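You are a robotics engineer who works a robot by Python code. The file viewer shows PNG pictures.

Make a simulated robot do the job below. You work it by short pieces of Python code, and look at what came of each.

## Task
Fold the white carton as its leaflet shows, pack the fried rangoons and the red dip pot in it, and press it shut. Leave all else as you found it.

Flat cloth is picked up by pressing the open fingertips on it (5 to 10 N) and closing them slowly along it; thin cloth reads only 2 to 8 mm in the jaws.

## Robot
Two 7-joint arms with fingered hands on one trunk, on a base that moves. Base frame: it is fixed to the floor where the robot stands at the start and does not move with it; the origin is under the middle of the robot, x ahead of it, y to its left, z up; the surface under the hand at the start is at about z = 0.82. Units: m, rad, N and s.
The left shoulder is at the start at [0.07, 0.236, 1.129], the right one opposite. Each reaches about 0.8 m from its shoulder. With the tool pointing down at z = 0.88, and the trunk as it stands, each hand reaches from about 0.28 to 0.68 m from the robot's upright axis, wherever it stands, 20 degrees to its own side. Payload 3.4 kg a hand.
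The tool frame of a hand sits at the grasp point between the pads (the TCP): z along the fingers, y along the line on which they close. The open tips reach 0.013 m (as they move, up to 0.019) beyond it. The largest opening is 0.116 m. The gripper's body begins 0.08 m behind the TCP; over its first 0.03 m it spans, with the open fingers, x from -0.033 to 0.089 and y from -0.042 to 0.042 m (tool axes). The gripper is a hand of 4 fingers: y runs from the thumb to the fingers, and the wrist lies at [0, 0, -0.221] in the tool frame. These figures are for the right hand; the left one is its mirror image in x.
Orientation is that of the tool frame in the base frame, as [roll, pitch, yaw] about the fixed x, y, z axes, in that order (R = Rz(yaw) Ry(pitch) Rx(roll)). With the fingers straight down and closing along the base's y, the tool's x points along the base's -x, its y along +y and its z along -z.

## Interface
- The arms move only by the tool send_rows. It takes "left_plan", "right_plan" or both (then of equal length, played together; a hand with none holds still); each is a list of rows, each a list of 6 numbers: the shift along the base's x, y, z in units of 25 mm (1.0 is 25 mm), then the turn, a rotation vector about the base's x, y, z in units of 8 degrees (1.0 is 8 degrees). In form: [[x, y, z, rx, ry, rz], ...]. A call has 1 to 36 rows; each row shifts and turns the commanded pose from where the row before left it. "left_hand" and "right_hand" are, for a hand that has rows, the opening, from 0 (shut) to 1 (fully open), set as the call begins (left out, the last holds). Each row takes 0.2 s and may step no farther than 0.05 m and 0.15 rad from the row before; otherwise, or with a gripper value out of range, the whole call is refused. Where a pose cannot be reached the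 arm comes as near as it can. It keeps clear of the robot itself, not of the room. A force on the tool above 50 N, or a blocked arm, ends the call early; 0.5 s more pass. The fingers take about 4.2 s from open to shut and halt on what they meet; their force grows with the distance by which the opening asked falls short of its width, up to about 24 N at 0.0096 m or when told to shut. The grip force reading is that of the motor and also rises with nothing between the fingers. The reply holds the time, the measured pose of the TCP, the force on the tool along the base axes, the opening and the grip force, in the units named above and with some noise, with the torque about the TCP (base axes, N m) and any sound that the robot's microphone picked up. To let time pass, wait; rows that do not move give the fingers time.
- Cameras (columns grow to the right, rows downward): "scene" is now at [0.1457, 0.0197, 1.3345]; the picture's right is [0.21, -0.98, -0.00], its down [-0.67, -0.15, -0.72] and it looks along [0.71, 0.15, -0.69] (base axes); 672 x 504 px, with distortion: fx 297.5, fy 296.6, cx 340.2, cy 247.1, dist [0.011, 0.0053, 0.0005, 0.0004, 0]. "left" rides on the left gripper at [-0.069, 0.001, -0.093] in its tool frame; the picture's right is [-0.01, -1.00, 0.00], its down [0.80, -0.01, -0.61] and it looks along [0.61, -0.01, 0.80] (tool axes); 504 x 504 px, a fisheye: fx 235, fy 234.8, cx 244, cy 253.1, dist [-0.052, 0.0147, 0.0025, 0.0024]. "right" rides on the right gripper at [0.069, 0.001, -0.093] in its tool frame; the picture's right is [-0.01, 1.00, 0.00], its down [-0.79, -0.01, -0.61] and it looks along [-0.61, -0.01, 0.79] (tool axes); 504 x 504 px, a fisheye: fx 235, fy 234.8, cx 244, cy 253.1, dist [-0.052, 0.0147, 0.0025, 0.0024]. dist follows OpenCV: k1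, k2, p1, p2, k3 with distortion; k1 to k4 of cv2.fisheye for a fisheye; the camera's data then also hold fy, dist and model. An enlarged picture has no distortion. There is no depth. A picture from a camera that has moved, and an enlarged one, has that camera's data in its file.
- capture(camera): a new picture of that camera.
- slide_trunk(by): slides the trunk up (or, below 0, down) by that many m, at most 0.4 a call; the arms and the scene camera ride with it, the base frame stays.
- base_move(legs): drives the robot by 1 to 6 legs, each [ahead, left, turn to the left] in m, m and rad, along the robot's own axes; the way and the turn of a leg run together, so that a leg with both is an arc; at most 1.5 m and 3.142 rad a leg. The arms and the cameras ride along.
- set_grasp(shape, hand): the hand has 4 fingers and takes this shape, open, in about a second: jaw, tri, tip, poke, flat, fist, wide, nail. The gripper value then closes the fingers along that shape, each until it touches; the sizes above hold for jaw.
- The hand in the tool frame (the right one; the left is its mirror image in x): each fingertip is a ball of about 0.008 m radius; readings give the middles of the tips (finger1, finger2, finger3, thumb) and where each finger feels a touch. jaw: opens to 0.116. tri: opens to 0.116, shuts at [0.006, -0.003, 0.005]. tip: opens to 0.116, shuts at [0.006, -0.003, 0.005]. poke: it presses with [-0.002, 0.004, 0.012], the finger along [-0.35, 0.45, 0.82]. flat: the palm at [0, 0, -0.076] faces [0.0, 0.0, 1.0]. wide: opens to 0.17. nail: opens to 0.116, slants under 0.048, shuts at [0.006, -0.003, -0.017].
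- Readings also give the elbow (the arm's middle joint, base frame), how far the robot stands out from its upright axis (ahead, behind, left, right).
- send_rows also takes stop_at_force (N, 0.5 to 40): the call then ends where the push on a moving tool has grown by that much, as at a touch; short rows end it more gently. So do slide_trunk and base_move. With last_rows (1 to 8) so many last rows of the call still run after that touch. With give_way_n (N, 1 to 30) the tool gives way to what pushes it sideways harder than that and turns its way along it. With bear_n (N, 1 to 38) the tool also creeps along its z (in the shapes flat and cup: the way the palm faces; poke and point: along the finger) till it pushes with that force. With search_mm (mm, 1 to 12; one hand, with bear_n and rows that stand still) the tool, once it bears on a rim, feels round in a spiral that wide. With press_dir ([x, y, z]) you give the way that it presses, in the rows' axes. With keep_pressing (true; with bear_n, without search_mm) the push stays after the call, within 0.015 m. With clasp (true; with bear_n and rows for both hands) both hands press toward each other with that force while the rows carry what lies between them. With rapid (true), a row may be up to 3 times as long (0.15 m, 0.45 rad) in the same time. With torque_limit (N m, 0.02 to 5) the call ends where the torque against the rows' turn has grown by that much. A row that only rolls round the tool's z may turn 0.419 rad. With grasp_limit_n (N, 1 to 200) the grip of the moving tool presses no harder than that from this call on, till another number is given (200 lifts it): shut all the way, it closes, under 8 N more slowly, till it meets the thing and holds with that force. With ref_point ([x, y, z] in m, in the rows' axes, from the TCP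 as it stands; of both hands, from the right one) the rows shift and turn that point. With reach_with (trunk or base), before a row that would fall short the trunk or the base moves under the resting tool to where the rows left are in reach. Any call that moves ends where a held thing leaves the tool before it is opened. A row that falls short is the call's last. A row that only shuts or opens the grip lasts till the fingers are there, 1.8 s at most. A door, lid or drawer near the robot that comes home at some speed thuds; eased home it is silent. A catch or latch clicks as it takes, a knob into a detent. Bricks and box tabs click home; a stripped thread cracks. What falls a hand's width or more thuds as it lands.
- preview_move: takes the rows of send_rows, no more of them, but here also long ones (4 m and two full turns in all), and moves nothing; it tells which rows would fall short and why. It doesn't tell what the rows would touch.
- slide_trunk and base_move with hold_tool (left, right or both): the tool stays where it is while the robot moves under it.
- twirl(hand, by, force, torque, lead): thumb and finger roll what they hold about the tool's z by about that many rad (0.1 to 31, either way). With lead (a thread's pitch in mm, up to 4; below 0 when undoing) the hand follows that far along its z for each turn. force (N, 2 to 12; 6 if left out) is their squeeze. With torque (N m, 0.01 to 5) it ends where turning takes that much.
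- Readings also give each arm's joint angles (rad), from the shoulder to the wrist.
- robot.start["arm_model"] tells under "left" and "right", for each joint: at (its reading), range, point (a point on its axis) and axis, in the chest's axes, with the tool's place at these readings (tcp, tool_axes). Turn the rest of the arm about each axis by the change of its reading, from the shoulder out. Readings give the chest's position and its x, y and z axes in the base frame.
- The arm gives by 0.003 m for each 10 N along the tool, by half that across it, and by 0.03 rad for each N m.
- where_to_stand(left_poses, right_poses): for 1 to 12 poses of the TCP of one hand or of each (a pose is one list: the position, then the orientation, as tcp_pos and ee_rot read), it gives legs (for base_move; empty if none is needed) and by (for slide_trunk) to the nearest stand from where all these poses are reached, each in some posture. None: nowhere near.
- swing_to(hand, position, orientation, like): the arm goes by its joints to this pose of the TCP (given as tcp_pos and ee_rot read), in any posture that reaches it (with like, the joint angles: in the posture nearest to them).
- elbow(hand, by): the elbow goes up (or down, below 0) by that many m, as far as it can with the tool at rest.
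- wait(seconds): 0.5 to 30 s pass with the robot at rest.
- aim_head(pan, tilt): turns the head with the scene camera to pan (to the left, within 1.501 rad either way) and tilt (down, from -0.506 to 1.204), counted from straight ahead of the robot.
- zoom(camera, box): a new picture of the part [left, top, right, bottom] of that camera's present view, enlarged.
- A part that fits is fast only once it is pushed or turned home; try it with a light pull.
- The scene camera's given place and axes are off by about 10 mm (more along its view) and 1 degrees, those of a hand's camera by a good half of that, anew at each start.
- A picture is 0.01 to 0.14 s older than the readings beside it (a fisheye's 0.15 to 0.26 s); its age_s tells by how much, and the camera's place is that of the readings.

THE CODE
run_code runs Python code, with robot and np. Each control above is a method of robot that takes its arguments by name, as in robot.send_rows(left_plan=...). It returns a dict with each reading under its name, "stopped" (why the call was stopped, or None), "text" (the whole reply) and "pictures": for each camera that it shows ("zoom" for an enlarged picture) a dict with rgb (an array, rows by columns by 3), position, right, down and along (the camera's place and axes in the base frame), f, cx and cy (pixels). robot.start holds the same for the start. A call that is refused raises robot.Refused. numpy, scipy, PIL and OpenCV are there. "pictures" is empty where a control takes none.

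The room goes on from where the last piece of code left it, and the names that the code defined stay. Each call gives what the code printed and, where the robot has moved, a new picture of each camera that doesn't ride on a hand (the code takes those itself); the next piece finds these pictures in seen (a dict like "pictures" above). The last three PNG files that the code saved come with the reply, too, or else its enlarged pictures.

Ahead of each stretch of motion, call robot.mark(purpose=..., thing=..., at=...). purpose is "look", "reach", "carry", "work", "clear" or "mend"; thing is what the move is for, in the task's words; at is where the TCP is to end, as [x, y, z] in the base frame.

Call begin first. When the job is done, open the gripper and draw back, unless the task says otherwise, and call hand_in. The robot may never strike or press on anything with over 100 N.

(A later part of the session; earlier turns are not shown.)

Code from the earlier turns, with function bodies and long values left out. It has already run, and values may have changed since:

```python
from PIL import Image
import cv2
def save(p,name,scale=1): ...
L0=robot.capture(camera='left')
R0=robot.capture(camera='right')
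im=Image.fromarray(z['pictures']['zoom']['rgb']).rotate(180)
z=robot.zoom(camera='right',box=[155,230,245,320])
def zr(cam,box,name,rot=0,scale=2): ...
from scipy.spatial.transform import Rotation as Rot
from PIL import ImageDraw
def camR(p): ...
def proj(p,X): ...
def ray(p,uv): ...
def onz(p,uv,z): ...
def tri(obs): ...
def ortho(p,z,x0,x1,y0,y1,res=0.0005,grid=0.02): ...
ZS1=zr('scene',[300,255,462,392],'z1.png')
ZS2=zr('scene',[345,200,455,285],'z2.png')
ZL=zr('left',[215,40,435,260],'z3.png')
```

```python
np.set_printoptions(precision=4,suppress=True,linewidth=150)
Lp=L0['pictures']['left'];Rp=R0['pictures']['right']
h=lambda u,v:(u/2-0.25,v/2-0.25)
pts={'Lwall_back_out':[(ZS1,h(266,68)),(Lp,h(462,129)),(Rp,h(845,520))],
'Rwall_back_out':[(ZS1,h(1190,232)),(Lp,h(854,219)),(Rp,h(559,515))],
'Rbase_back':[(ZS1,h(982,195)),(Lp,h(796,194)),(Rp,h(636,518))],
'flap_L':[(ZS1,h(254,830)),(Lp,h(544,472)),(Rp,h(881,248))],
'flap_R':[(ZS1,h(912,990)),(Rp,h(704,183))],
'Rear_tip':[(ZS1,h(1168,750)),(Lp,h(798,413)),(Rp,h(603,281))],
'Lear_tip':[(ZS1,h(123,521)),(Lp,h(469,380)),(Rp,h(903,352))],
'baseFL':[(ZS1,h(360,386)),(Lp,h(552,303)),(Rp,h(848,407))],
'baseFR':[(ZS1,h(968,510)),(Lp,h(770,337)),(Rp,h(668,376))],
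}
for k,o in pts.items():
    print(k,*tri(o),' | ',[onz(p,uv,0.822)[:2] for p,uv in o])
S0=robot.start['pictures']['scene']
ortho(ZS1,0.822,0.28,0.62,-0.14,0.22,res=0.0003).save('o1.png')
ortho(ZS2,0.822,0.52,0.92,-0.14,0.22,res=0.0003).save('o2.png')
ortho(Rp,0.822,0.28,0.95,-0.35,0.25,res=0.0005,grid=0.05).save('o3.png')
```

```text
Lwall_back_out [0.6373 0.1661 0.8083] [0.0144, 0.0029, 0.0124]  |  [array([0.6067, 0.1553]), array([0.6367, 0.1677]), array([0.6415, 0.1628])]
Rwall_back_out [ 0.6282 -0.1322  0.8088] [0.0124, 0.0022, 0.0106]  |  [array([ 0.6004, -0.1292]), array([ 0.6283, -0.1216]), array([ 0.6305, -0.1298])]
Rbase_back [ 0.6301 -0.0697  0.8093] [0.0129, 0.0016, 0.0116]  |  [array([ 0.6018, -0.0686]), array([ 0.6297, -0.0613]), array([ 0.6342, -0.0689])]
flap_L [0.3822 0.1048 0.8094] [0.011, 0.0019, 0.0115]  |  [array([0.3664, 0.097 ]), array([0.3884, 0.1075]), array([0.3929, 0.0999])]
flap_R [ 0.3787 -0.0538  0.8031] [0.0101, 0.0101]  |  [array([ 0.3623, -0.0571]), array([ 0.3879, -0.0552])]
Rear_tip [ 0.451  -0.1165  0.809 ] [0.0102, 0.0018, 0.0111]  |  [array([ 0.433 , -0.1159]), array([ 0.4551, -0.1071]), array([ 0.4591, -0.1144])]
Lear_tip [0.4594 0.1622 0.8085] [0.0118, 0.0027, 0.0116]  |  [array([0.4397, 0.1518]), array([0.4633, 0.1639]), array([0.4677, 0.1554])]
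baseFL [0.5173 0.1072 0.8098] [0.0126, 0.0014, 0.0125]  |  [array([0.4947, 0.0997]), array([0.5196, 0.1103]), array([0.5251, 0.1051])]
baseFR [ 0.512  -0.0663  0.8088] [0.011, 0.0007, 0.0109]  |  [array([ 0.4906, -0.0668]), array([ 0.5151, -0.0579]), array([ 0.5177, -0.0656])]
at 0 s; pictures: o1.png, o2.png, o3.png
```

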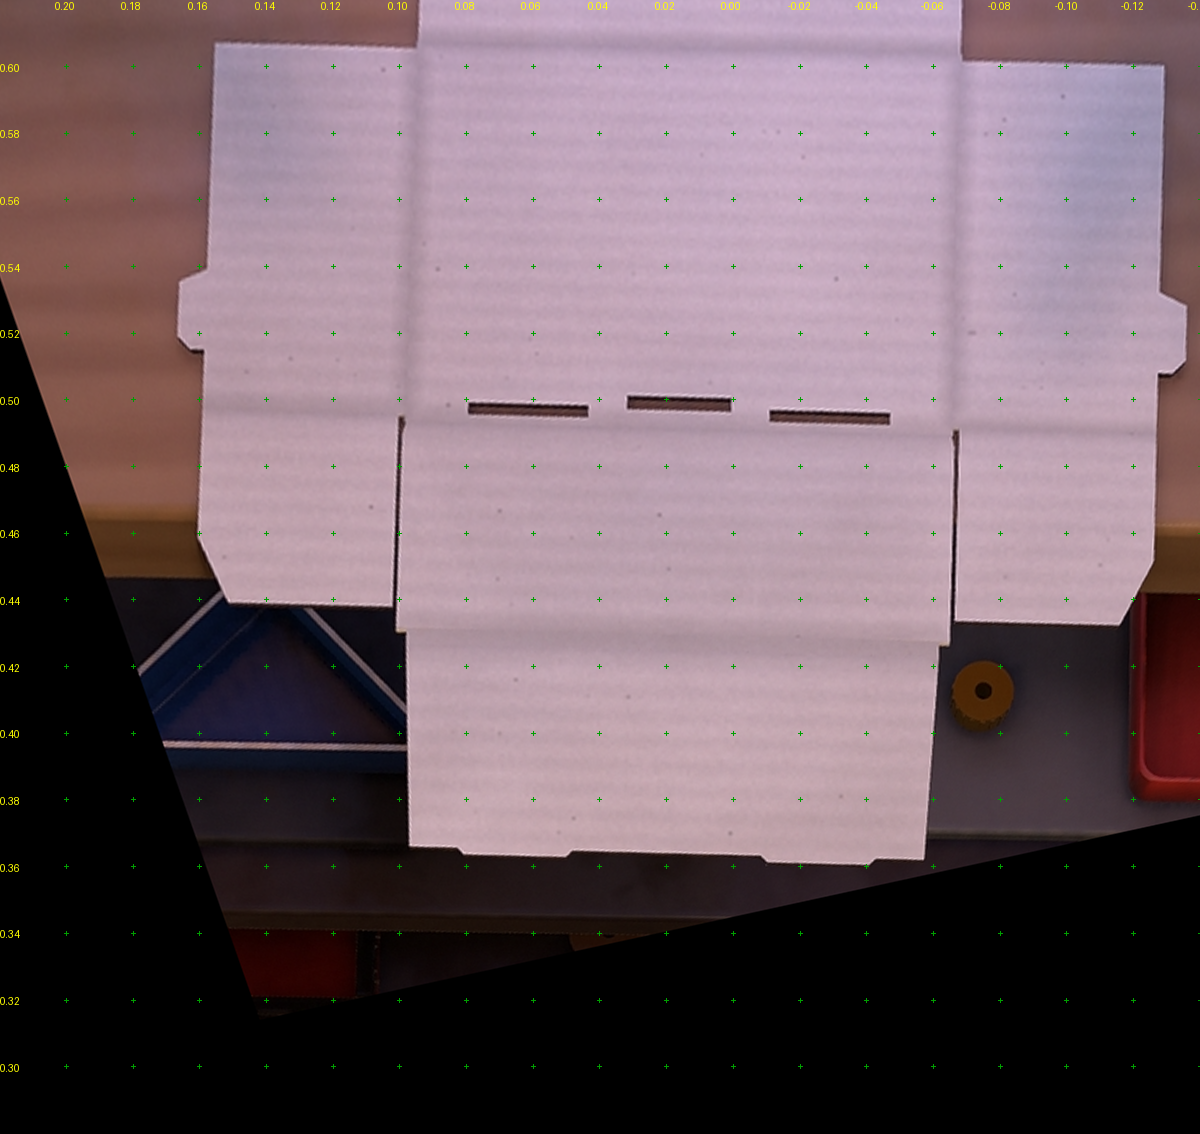

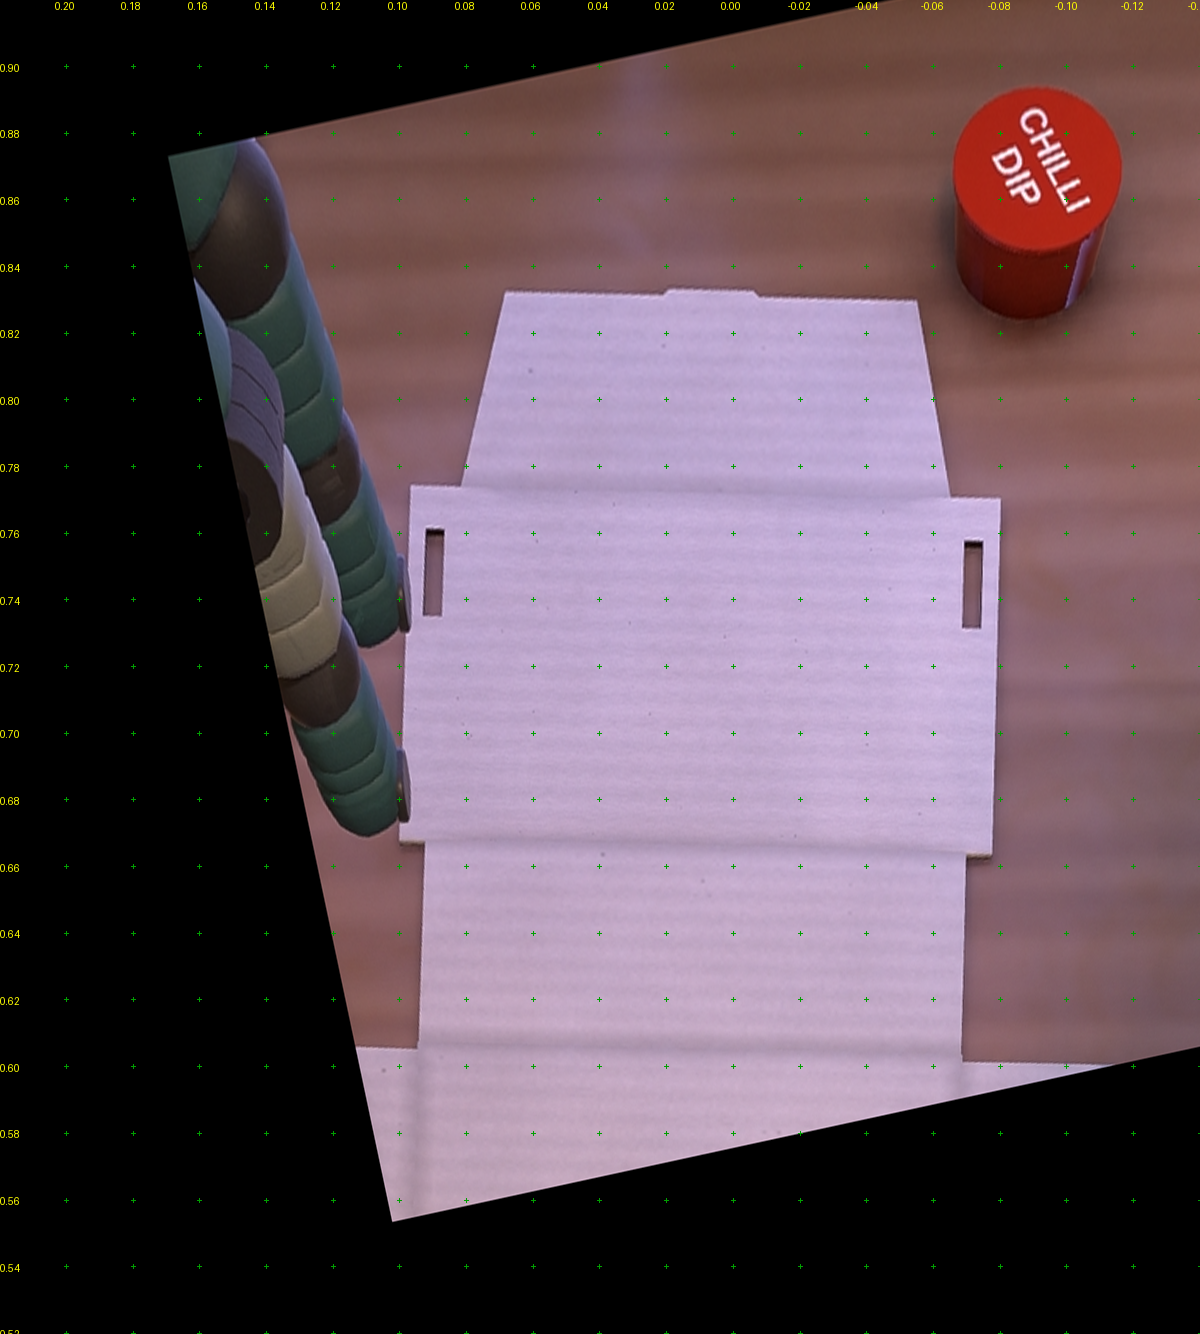

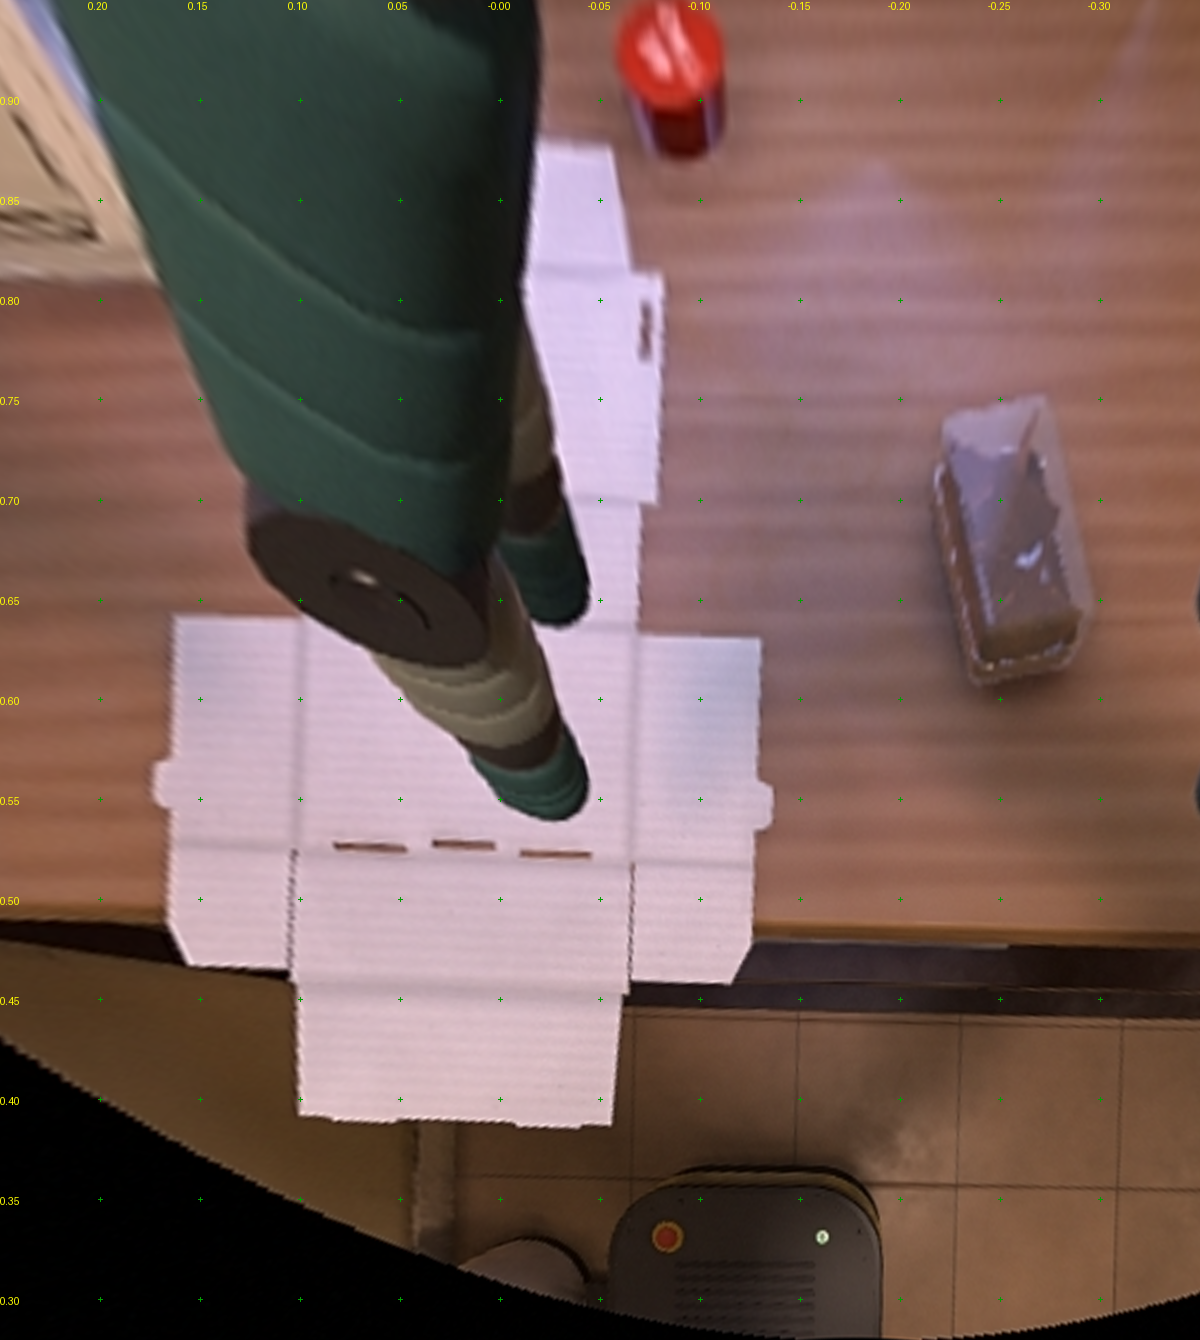

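```python
st=robot.start
def RR(r,s): return Rot.from_euler('xyz',r[s+'_ee_rot']).as_matrix()
def tips(r,s): return np.array(r[s+'_tcp_pos'])+np.array(r[s+'_fingertips'])@RR(r,s).T
def overlay(p,name,balls=(),lines=(),scale=2,rad=0.008):
    im=Image.fromarray(np.asarray(p['rgb']));im=im.resize((int(im.width*scale),int(im.height*scale)),Image.LANCZOS);d=ImageDraw.Draw(im)
    for X in balls:
        X=np.array(X);o=np.array(p['position']);v=X-o;v/=np.linalg.norm(v);a=np.cross(v,[0.3,0.2,1]);a/=np.linalg.norm(a);b=np.cross(v,a)
        t=np.linspace(0,2*np.pi,30);c=(proj(p,X+rad*(np.outer(np.cos(t),a)+np.outer(np.sin(t),b)))+0.5)*scale
        d.line([tuple(q) for q in c],fill=(255,255,0));u=(proj(p,X)[0]+0.5)*scale;d.ellipse([u[0]-1,u[1]-1,u[0]+1,u[1]+1],fill=(255,0,0))
    for Ls in lines:
        Ls=np.array(Ls);P=np.vstack([np.linspace(Ls[i],Ls[i+1],8) for i in range(len(Ls)-1)])
        c=(proj(p,P)+0.5)*scale;d.line([tuple(q) for q in c],fill=(0,255,0))
    im.save(name)
ZA=robot.zoom(camera='scene',box=[255,180,370,260])['pictures']['zoom']
ZB=robot.zoom(camera='scene',box=[462,235,612,325])['pictures']['zoom']
overlay(ZA,'a.png',tips(st,'left'));overlay(ZB,'b.png',tips(st,'right'))
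allt=np.vstack([tips(st,'left'),tips(st,'right')])
overlay(Lp,'c1.png',allt,scale=2);overlay(Rp,'c2.png',allt,scale=2)
im=Image.new('RGB',(2016,1008));im.paste(Image.open('c1.png'),(0,0));im.paste(Image.open('c2.png'),(1008,0));im=im.crop((0,300,2016,750));
Image.open('a.png').save('a.png');Image.open('b.png').save('b.png');im.save('c.png')
print((proj(ZA,tips(st,'left'))+.5)*2,(proj(ZB,tips(st,'right'))+.5)*2,(proj(Lp,allt)+.5)*2,(proj(Rp,allt)+.5)*2)
```

```text
[[ 260.8682  383.1035]
 [ 160.1605  543.3924]
 [1075.7311  666.8965]
 [1130.4004  500.4945]] [[ 130.6484  502.8404]
 [ 101.2684  338.1709]
 [ 943.8453  459.6971]
 [1017.6948  639.6022]] [[ 237.1288  428.106 ]
 [ 271.157   539.0242]
 [ 703.8056  544.6165]
 [ 739.5472  430.1224]
 [ 941.2079  539.7037]
 [ 969.5495  485.3845]
 [1043.2053  491.5178]
 [1017.9923  531.5766]] [[1070.8434  578.7067]
 [1104.023   535.1826]
 [1042.0222  548.3364]
 [ 998.7918  602.7451]
 [ 744.5666  433.6189]
 [ 708.9492  543.3413]
 [ 272.9784  547.6448]
 [ 238.3656  439.678 ]]
at 0 s; pictures: c2.png, a.png, b.png
```

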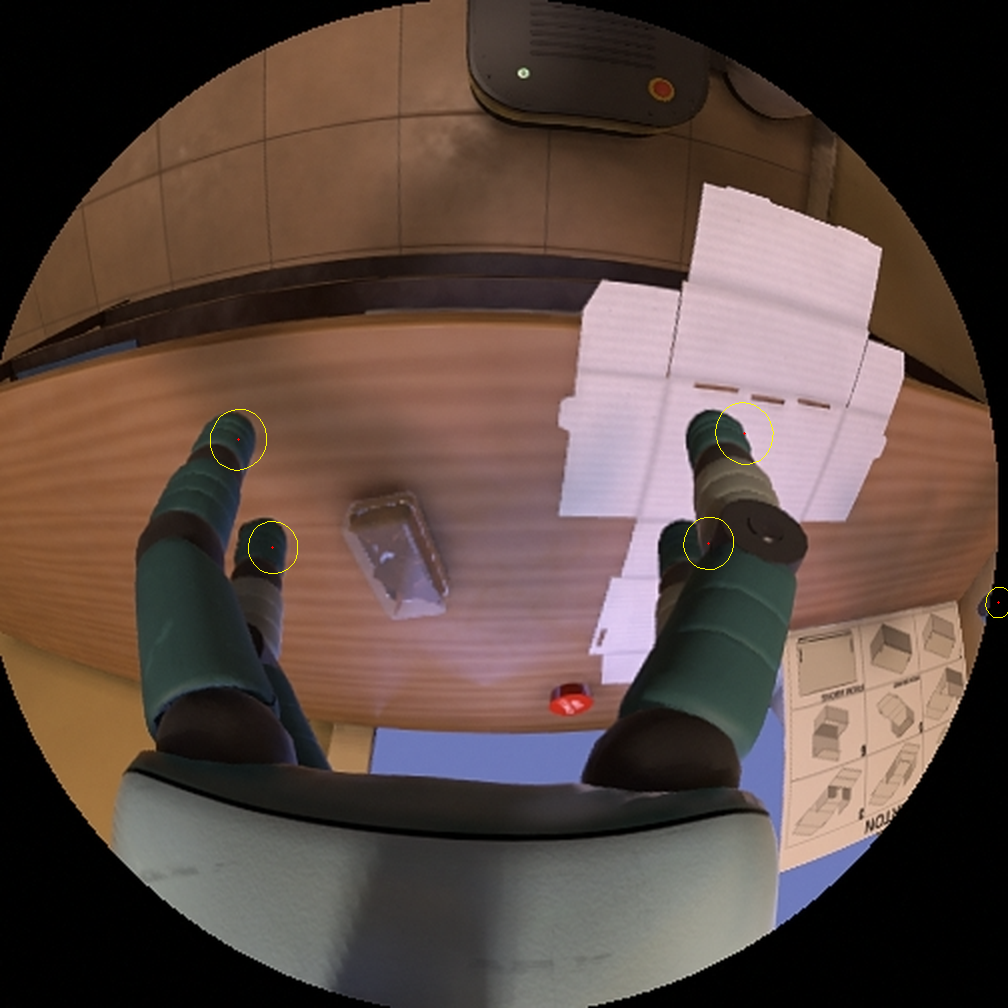

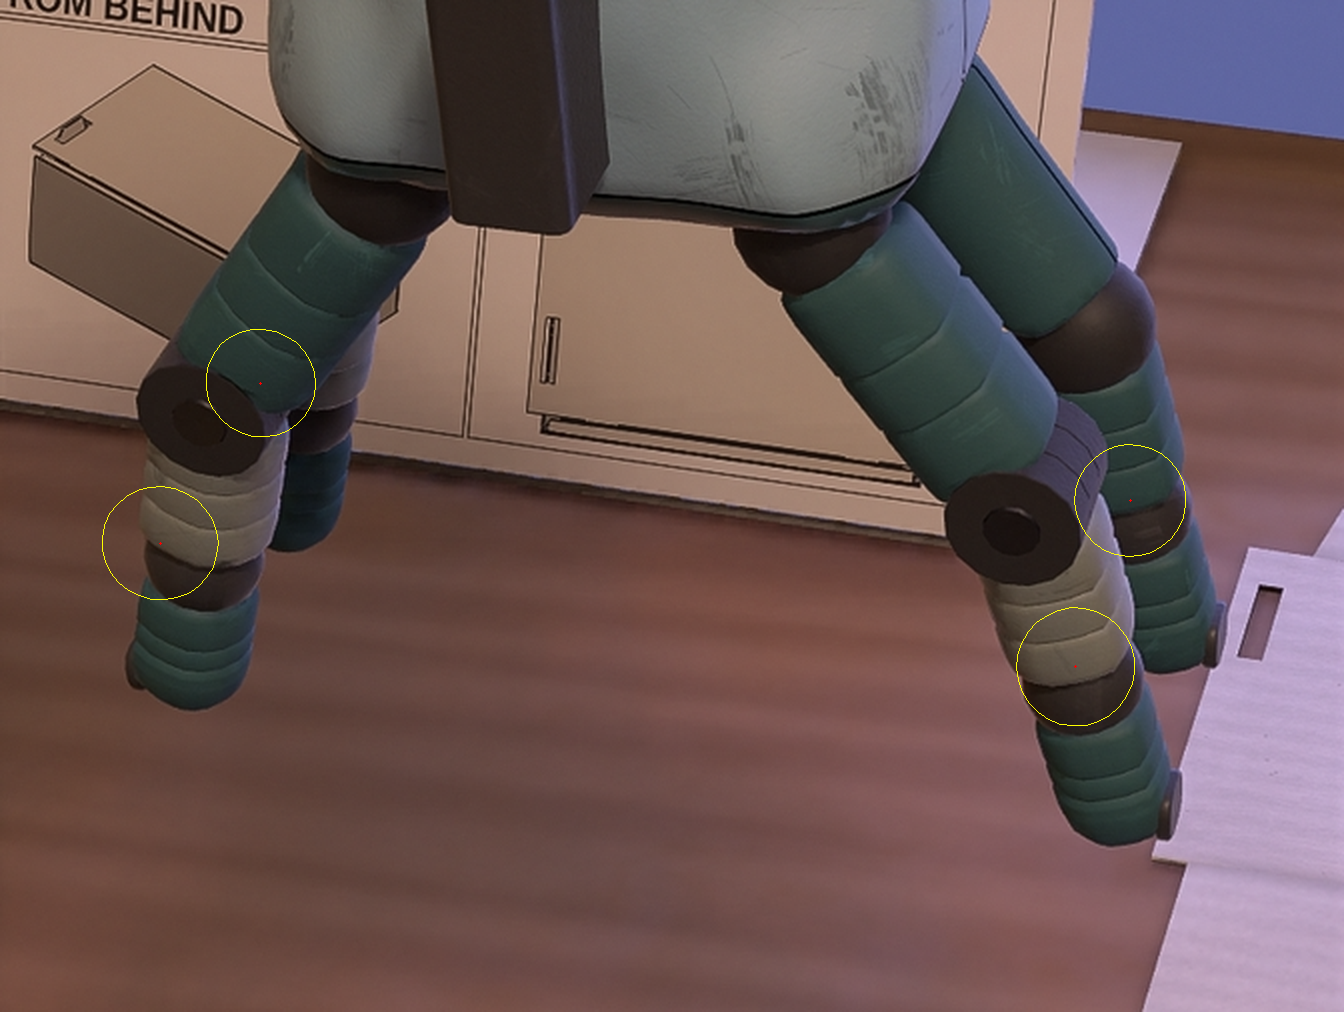

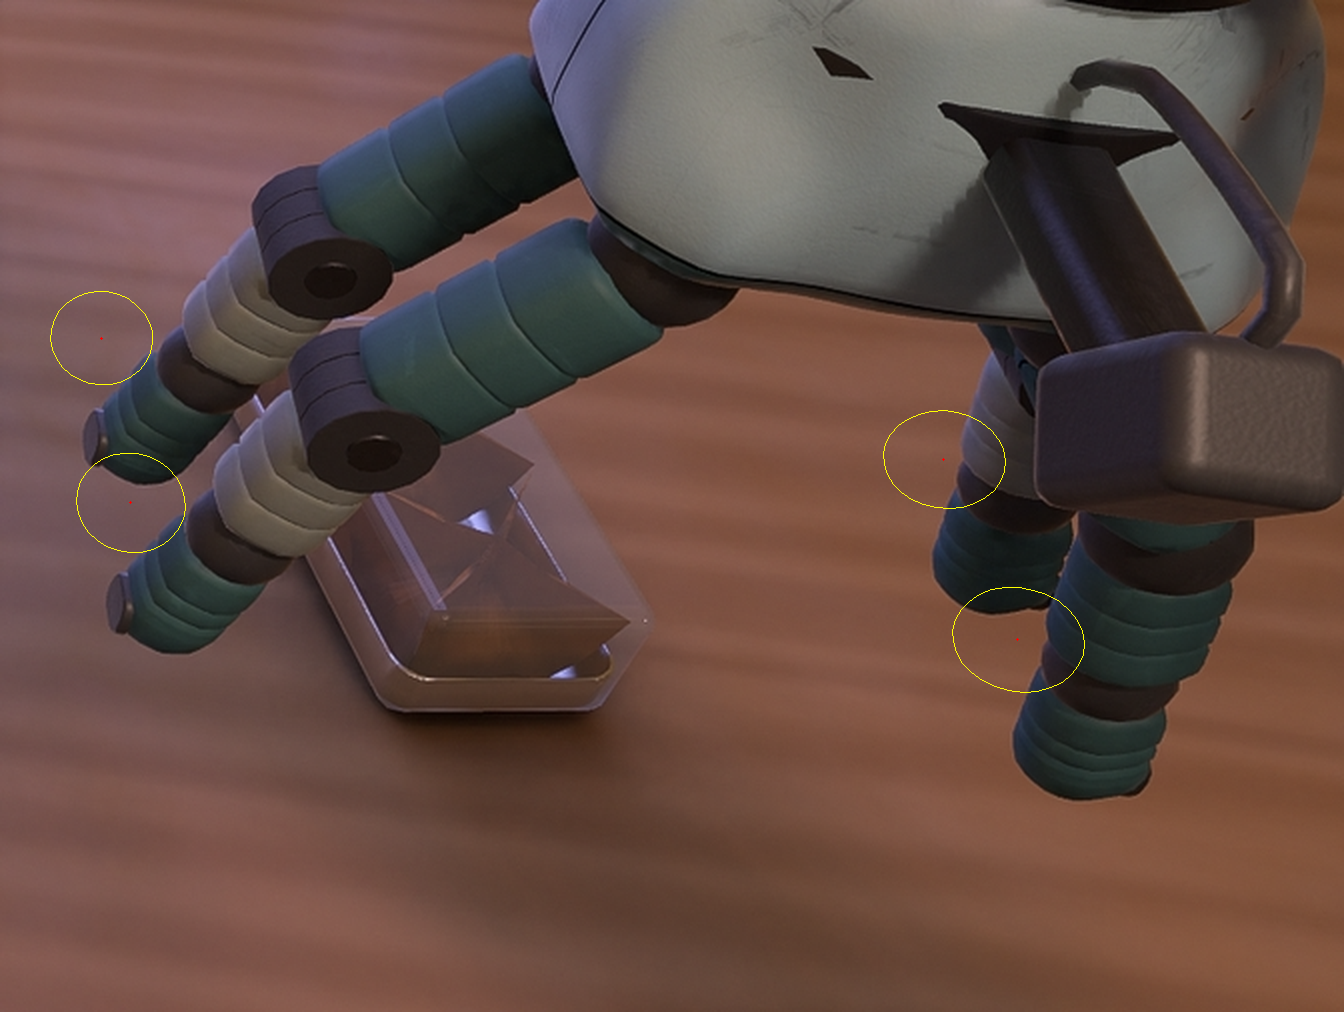

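View /workdir/runs/start0/c1.png

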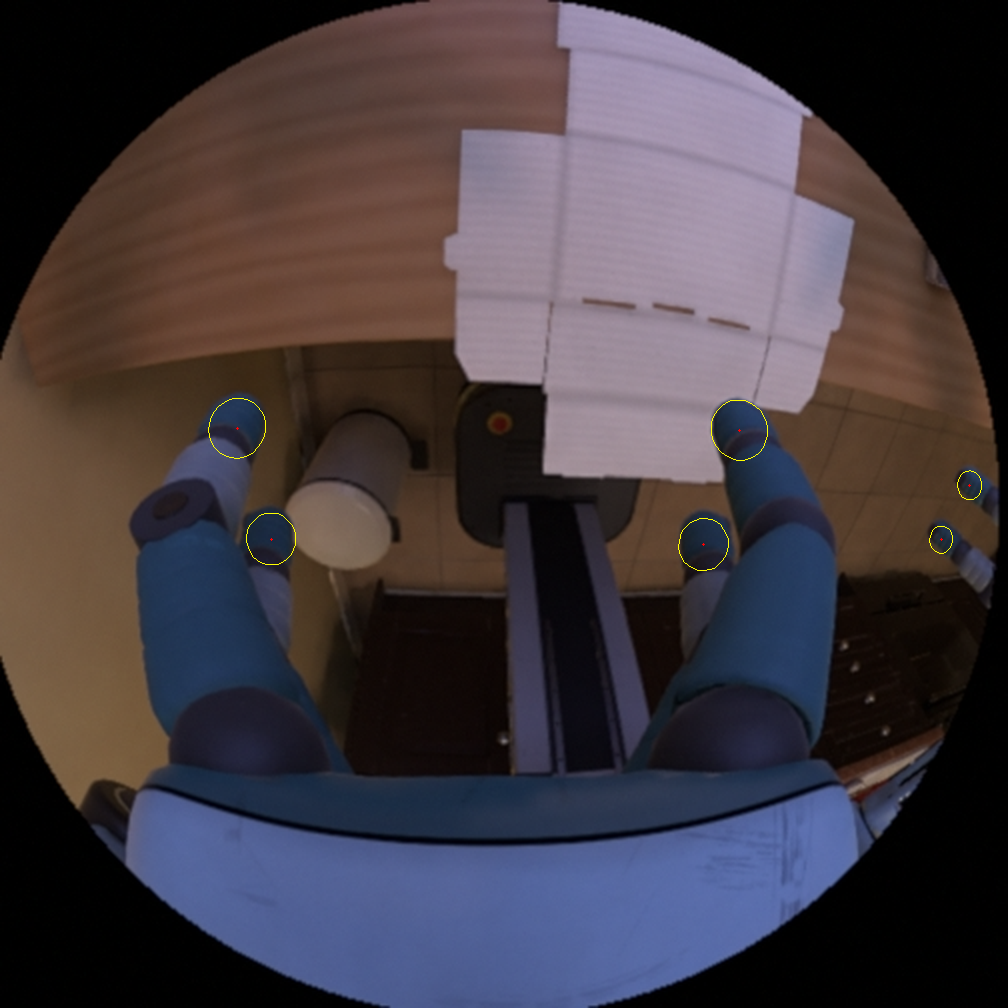

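```python
from scipy.optimize import least_squares
CAL={'scene':np.zeros(6),'left':np.zeros(6),'right':np.zeros(6)}
def corr(p,c):
    q=dict(p);R=camR(p);q['position']=np.array(p['position'])+R.T@c[:3]
    R2=Rot.from_rotvec(c[3:]).as_matrix().T@R;q['right'],q['down'],q['along']=R2;return q
nomL=np.array([[-.019,.066,.005],[.019,.066,.005],[.019,-.066,.005],[-.019,-.066,.005]]);nomR=nomL*[-1,1,1]
TL=np.array(st['left_tcp_pos'])+nomL@RR(st,'left').T;TR=np.array(st['right_tcp_pos'])+nomR@RR(st,'right').T
known=[]
for X,uv in zip(TL,[(297,498),(192,654),(1112,788),(1160,618)]): known.append(('scene',ZA,h(*uv),X,0.001))
for X,uv in zip(TR,[(176,604),(147,437),(995,563),(1080,746)]): known.append(('scene',ZB,h(*uv),X,0.001))
for X,uv in zip(np.vstack([TL,TR[:2]]),[(235,424),(268,532),(706,538),(741,429),(941,535),(969,480)]): known.append(('left',Lp,h(*uv),X,0.001))
for X,uv in zip(TR,[(715,440),(684,546),(262,544),(227,442)]): known.append(('right',Rp,h(*uv),X,0.001))
pts['lidR_near']=[(ZS2,h(995,738)),(ZL,h(636,256))]
pts['lidL_near']=[(ZS2,h(124,594)),(ZL,h(187,224))]
pts['tuckR']=[(ZS2,h(901,221)),(Rp,h(603,683))]
pts['lidR_far']=[(ZS2,h(1010,398)),(Rp,h(589,654))]
camof={id(ZS1):'scene',id(ZS2):'scene',id(Lp):'left',id(ZL):'left',id(Rp):'right'}
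names=list(pts)
def rres(p,uv,X):
    o,v=ray(p,uv);return np.cross(X-o,v)
def fun(x):
    C={'scene':x[0:6],'left':x[6:12],'right':x[12:18]};zc=x[18];P=x[19:].reshape(-1,2);r=[]
    for cam,p,uv,X,s in known: r+=list(rres(corr(p,C[cam]),uv,X)/s)
    for n,xy in zip(names,P):
        for p,uv in pts[n]: r+=list(rres(corr(p,C[camof[id(p)]]),uv,np.r_[xy,zc])/0.0006)
    r+=list(x[0:3]/0.012)+list(x[3:6]/0.018)+list(x[6:9]/0.006)+list(x[9:12]/0.01)+list(x[12:15]/0.006)+list(x[15:18]/0.01)
    return np.array(r)
x0=np.r_[np.zeros(18),0.82,np.array([onz(*pts[n][1],0.82)[:2] for n in names]).ravel()]
s=least_squares(fun,x0);x=s.x
CAL={'scene':x[0:6],'left':x[6:12],'right':x[12:18]};print(CAL,x[18],np.sqrt(np.mean(s.fun**2)))
for n,xy in zip(names,x[19:].reshape(-1,2)):print(n,xy)
ZC=x[18]
ortho(corr(ZS1,CAL['scene']),ZC,0.36,0.66,-0.16,0.2,res=0.0003).save('o1.png')
ortho(corr(ZS2,CAL['scene']),ZC,0.60,0.96,-0.16,0.2,res=0.0003).save('o2.png')
print('base front',[onz(corr(Rp,CAL['right']),h(600,122),z) for z in (0.05,0.15,0.25)], tri([(corr(Rp,CAL['right']),h(661,89)),(corr(Lp,CAL['left']),h(500,423))]))
```

```text
{'scene': array([-0.0049, -0.007 ,  0.0042,  0.0199, -0.0004, -0.0014]), 'left': array([-0.001 ,  0.0018,  0.0015,  0.0022,  0.0059,  0.0008]), 'right': array([ 0.0068,  0.0008, -0.0047,  0.0101, -0.004 , -0.0094])} 0.8217648270752551 0.40510008499975847
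Lwall_back_out [0.6346 0.1674]
Rwall_back_out [ 0.6273 -0.1237]
Rbase_back [ 0.6292 -0.0625]
flap_L [0.3864 0.1065]
flap_R [ 0.3819 -0.0494]
Rear_tip [ 0.4541 -0.1091]
Lear_tip [0.4614 0.1626]
baseFL [0.5184 0.1099]
baseFR [ 0.5135 -0.0596]
lidR_near [ 0.6934 -0.0708]
lidL_near [0.698 0.111]
tuckR [ 0.8676 -0.0479]
lidR_far [ 0.8062 -0.0742]
base front [array([0.1828, 0.0536, 0.05  ]), array([0.205 , 0.0318, 0.15  ]), array([0.2271, 0.0101, 0.25  ])] (array([0.1383, 0.1197, 0.2531]), [0.0003, 0.0003])
at 0 s; pictures: o1.png, o2.png
```

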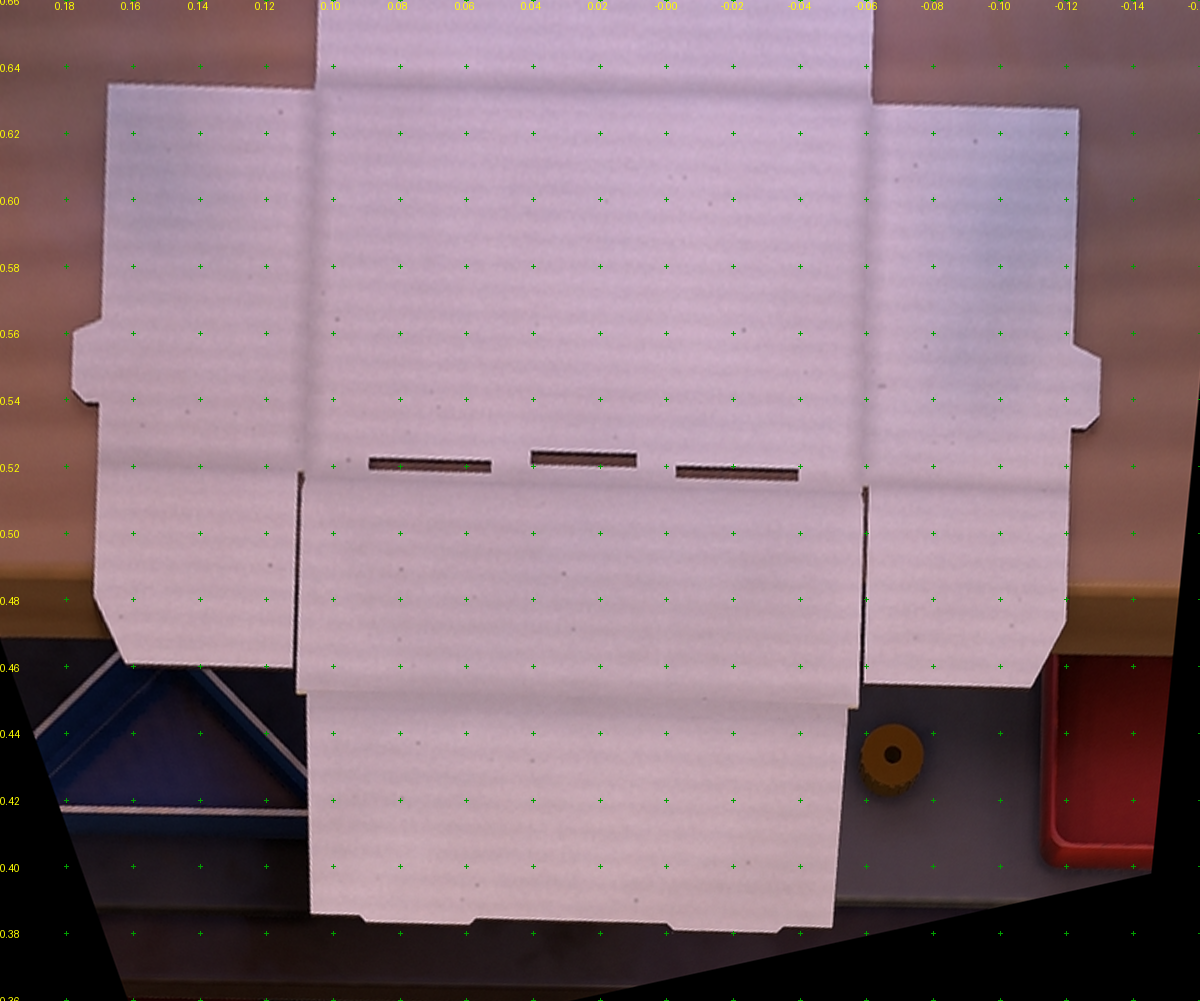

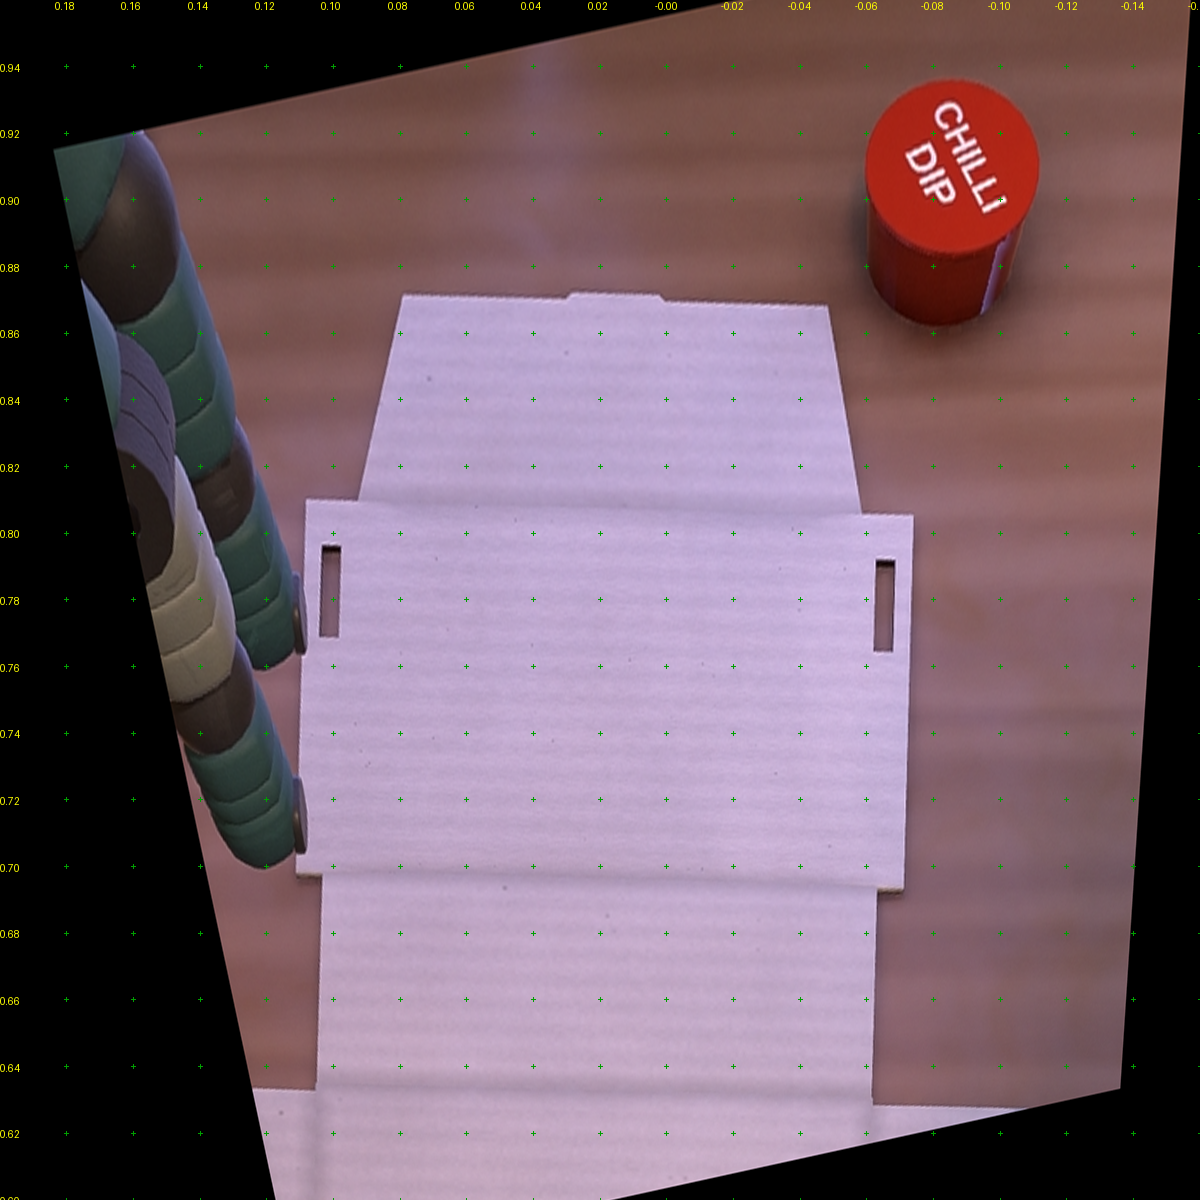

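```python
def onplane(p,uv,P0,n):
    o,v=ray(p,uv);n=np.array(n,float);return o+v*((np.array(P0)-o)@n)/(v@n)
RL=RR(st,'left');PL=np.array(st['left_tcp_pos']);ZAc=corr(ZA,CAL['scene'])
for uv,xx in [((375,175),.019),((198,420),.031),((205,555),.019),((192,654),.019),((810,215),.019),((1010,529),.031),((1082,675),.019),((1112,788),.019),((1090,325),-.019),((1130,510),-.019)]:
    X=onplane(ZAc,h(*uv),PL+RL@[xx,0,0],RL[:,0]);print(RL.T@(X-PL))
AM=st['arm_model']
def fk(side,q):
    m=AM[side];R=np.eye(3);t=np.zeros(3);P=[];A=[]
    for i in range(7):
        p=R@np.array(m['point'][i])+t;a=R@np.array(m['axis'][i]);a/=np.linalg.norm(a);P.append(p);A.append(a)
        Ri=Rot.from_rotvec(a*(q[i]-m['at'][i])).as_matrix();R=Ri@R;t=Ri@(t-p)+p
    return R@np.array(m['tcp'])+t,R@np.array(m['tool_axes']).T,np.array(P),np.array(A)
def ik(side,pos,R,q0,chest):
    m=AM[side];lo,hi=np.array(m['range']).T;q=np.array(q0,float);pos=np.array(pos)-chest
    for it in range(150):
        p,Rr,P,A=fk(side,q);e=np.r_[pos-p,0.25*Rot.from_matrix(R@Rr.T).as_rotvec()]
        if np.linalg.norm(e)<2e-4:break
        J=np.vstack([np.cross(A,p-P).T,0.25*A.T]);w=np.ones(7)
        for k in range(2):
            Jw=J*w;dq=w*(Jw.T@np.linalg.solve(Jw@Jw.T+4e-4*np.eye(6),e))
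            w[((q<=lo+0.03)&(dq<0))|((q>=hi-0.03)&(dq>0))]=0
        q=np.clip(q+dq*min(1,0.2/(np.abs(dq).max()+1e-9)),lo+0.02,hi-0.02)
    return q,np.linalg.norm(e),P+chest
def unit(v): v=np.array(v,float);return v/np.linalg.norm(v)
def frame(z,y):
    z=unit(z);y=np.array(y,float);y=unit(y-z*(y@z));return np.c_[np.cross(y,z),y,z]
def rot(ax,deg): return Rot.from_rotvec(unit(ax)*np.radians(deg)).as_matrix()
X_,Y_,Z_=np.eye(3)
DOWN=frame([0,0,-1],[0,1,0])
def eul(R): return list(map(float,Rot.from_matrix(R).as_euler('xyz')))
for bx in (0,0.08,0.12,0.16,0.2):
  for dz in (0,0.08):
    ch=np.array([0.005+bx,0,1.129+dz]);out=[]
    for side,pos,R in [('right',[0.60,-0.01,0.835],rot(X_,20)@DOWN),('left',[0.455,0.14,0.83],rot(Z_,20)@rot(X_,-55)@DOWN),('left',[0.54,0.07,0.89],rot(X_,-40)@DOWN),('left',[0.61,0.03,0.835],rot(X_,-15)@DOWN),('right',[0.42,-0.03,0.83],rot(Z_,-20)@rot(X_,65)@DOWN),('right',[0.885,-0.08,0.835],rot(Y_,-30)@DOWN)]:
        q,e,P=ik(side,pos,R,st[side+'_joint angles'],ch);out.append((round(e,3),np.round(q,1).tolist()))
    print(bx,dz);[print('   ',o) for o in out]
```

```text
[ 0.019   0.0282 -0.0785]
[ 0.031   0.0518 -0.0466]
[ 0.019   0.061  -0.0141]
[0.019  0.066  0.0044]
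[ 0.019  -0.027  -0.0803]
[ 0.031  -0.0541 -0.0465]
[ 0.019  -0.0612 -0.0145]
[ 0.019  -0.0656  0.0045]
[-0.019  -0.0542 -0.0431]
[-0.019  -0.0604 -0.0131]
0 0
    (np.float64(0.0), [1.2, 0.1, -1.1, 0.8, -1.8, 1.4, 2.1])
    (np.float64(0.0), [0.6, 1.2, -1.0, 1.9, -1.2, 0.6, -1.0])
    (np.float64(0.0), [1.1, 0.6, -1.0, 1.4, -1.5, 1.3, -1.0])
    (np.float64(0.0), [1.3, 0.1, -1.3, 0.7, -1.7, 1.4, -1.0])
    (np.float64(0.0), [0.3, 0.9, -0.9, 2.1, -1.7, 0.5, 2.4])
    (np.float64(0.131), [1.3, -0.2, -1.5, 0.1, -1.9, 0.7, 1.9])
0 0.08
    (np.float64(0.0), [1.1, -0.0, -1.1, 0.5, -1.8, 1.3, 2.0])
    (np.float64(0.0), [0.5, 1.0, -1.0, 1.7, -1.2, 0.6, -1.2])
    (np.float64(0.0), [0.9, 0.6, -1.1, 1.3, -1.5, 1.2, -1.1])
    (np.float64(0.001), [1.2, -0.2, -1.3, 0.2, -1.7, 1.2, -1.3])
    (np.float64(0.0), [0.2, 0.8, -0.9, 1.8, -1.4, 0.4, 2.0])
    (np.float64(0.151), [1.2, -0.1, -1.7, 0.1, -1.8, 0.6, 2.0])
0.08 0
    (np.float64(0.0), [1.1, 0.3, -1.1, 1.4, -1.9, 1.4, 2.5])
    (np.float64(0.0), [0.5, 1.4, -1.1, 2.2, -1.2, 0.4, -1.0])
    (np.float64(0.0), [0.9, 0.8, -1.0, 1.8, -1.5, 1.2, -0.8])
    (np.float64(0.0), [1.2, 0.4, -1.3, 1.3, -1.8, 1.4, -0.7])
    (np.float64(0.0), [0.2, 1.1, -1.0, 2.3, -2.0, 0.3, 2.7])
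    (np.float64(0.062), [1.4, -0.2, -1.4, 0.1, -2.0, 0.8, 2.0])
0.08 0.08
    (np.float64(0.0), [1.0, 0.3, -1.2, 1.3, -1.9, 1.3, 2.4])
    (np.float64(0.0), [0.4, 1.3, -1.1, 2.0, -1.1, 0.4, -1.3])
    (np.float64(0.0), [0.8, 0.8, -1.1, 1.7, -1.5, 1.1, -0.9])
    (np.float64(0.0), [1.1, 0.3, -1.3, 1.2, -1.8, 1.3, -0.8])
    (np.float64(0.0), [0.3, 1.0, -1.2, 2.1, -1.5, 0.2, 2.1])
    (np.float64(0.08), [1.2, -0.2, -1.6, 0.1, -1.9, 0.7, 2.0])
0.12 0
    (np.float64(0.0), [1.0, 0.4, -1.1, 1.6, -1.9, 1.4, 2.6])
    (np.float64(0.0), [0.5, 1.5, -1.2, 2.4, -1.2, 0.3, -1.1])
    (np.float64(0.0), [0.9, 0.9, -1.0, 2.0, -1.5, 1.1, -0.7])
    (np.float64(0.0), [1.2, 0.5, -1.3, 1.6, -1.8, 1.4, -0.5])
    (np.float64(0.0), [0.1, 1.2, -1.0, 2.4, -2.3, 0.2, 2.9])
    (np.float64(0.028), [1.4, -0.2, -1.4, 0.1, -2.0, 0.9, 2.0])
0.12 0.08
    (np.float64(0.0), [0.9, 0.4, -1.2, 1.5, -2.0, 1.3, 2.5])
    (np.float64(0.0), [0.3, 1.4, -1.2, 2.1, -1.1, 0.2, -1.4])
    (np.float64(0.0), [0.8, 0.9, -1.1, 1.9, -1.6, 1.0, -0.8])
    (np.float64(0.0), [1.0, 0.4, -1.4, 1.4, -1.9, 1.3, -0.6])
    (np.float64(0.0), [0.2, 1.1, -1.3, 2.1, -2.0, 0.0, 2.5])
    (np.float64(0.046), [1.2, -0.2, -1.5, 0.1, -2.0, 0.7, 2.0])
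0.16 0
    (np.float64(0.0), [1.0, 0.5, -1.1, 1.8, -1.9, 1.5, 2.7])
    (np.float64(0.0), [0.5, 1.7, -1.4, 2.5, -1.1, 0.2, -1.2])
    (np.float64(0.0), [0.8, 1.0, -1.0, 2.2, -1.5, 1.1, -0.6])
    (np.float64(0.0), [1.1, 0.5, -1.3, 1.7, -1.8, 1.4, -0.4])
    (np.float64(0.002), [-0.2, 1.2, -0.9, 2.5, -2.5, 0.2, 3.0])
    (np.float64(0.0), [1.3, -0.0, -1.2, 0.5, -2.3, 1.0, 2.2])
0.16 0.08
    (np.float64(0.0), [0.9, 0.5, -1.2, 1.7, -2.0, 1.3, 2.6])
    (np.float64(0.0), [0.2, 1.4, -1.2, 2.2, -0.9, 0.2, -1.6])
    (np.float64(0.0), [0.7, 1.0, -1.1, 2.1, -1.6, 0.9, -0.7])
    (np.float64(0.0), [1.0, 0.5, -1.4, 1.6, -1.9, 1.3, -0.5])
    (np.float64(0.0), [-0.0, 1.1, -1.1, 2.2, -2.4, 0.1, 2.8])
    (np.float64(0.012), [1.2, -0.1, -1.4, 0.3, -2.2, 0.8, 2.1])
0.2 0
    (np.float64(0.0), [0.9, 0.6, -1.2, 2.0, -1.9, 1.5, 2.8])
    (np.float64(0.012), [0.7, 1.7, -1.6, 2.5, -0.7, 0.2, -1.8])
    (np.float64(0.0), [0.8, 1.1, -1.0, 2.3, -1.6, 1.0, -0.5])
    (np.float64(0.0), [1.1, 0.6, -1.3, 1.9, -1.9, 1.4, -0.3])
    (np.float64(0.015), [-0.4, 1.2, -0.8, 2.5, -2.6, 0.1, 2.9])
    (np.float64(0.0), [1.2, 0.2, -1.3, 1.0, -2.3, 1.2, 2.4])
0.2 0.08
    (np.float64(0.0), [0.8, 0.5, -1.2, 1.8, -2.1, 1.3, 2.7])
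    (np.float64(0.0), [1.1, 1.5, -2.2, 2.3, -2.6, -0.1, 0.0])
    (np.float64(0.0), [0.7, 1.1, -1.2, 2.2, -1.7, 0.9, -0.7])
    (np.float64(0.0), [1.0, 0.6, -1.4, 1.8, -2.0, 1.3, -0.4])
    (np.float64(0.0), [-0.3, 1.1, -1.0, 2.3, -2.7, 0.0, 3.0])
    (np.float64(0.0), [1.1, 0.1, -1.3, 0.8, -2.4, 1.0, 2.4])
at 0 s; pictures: none, as the robot has not moved
```

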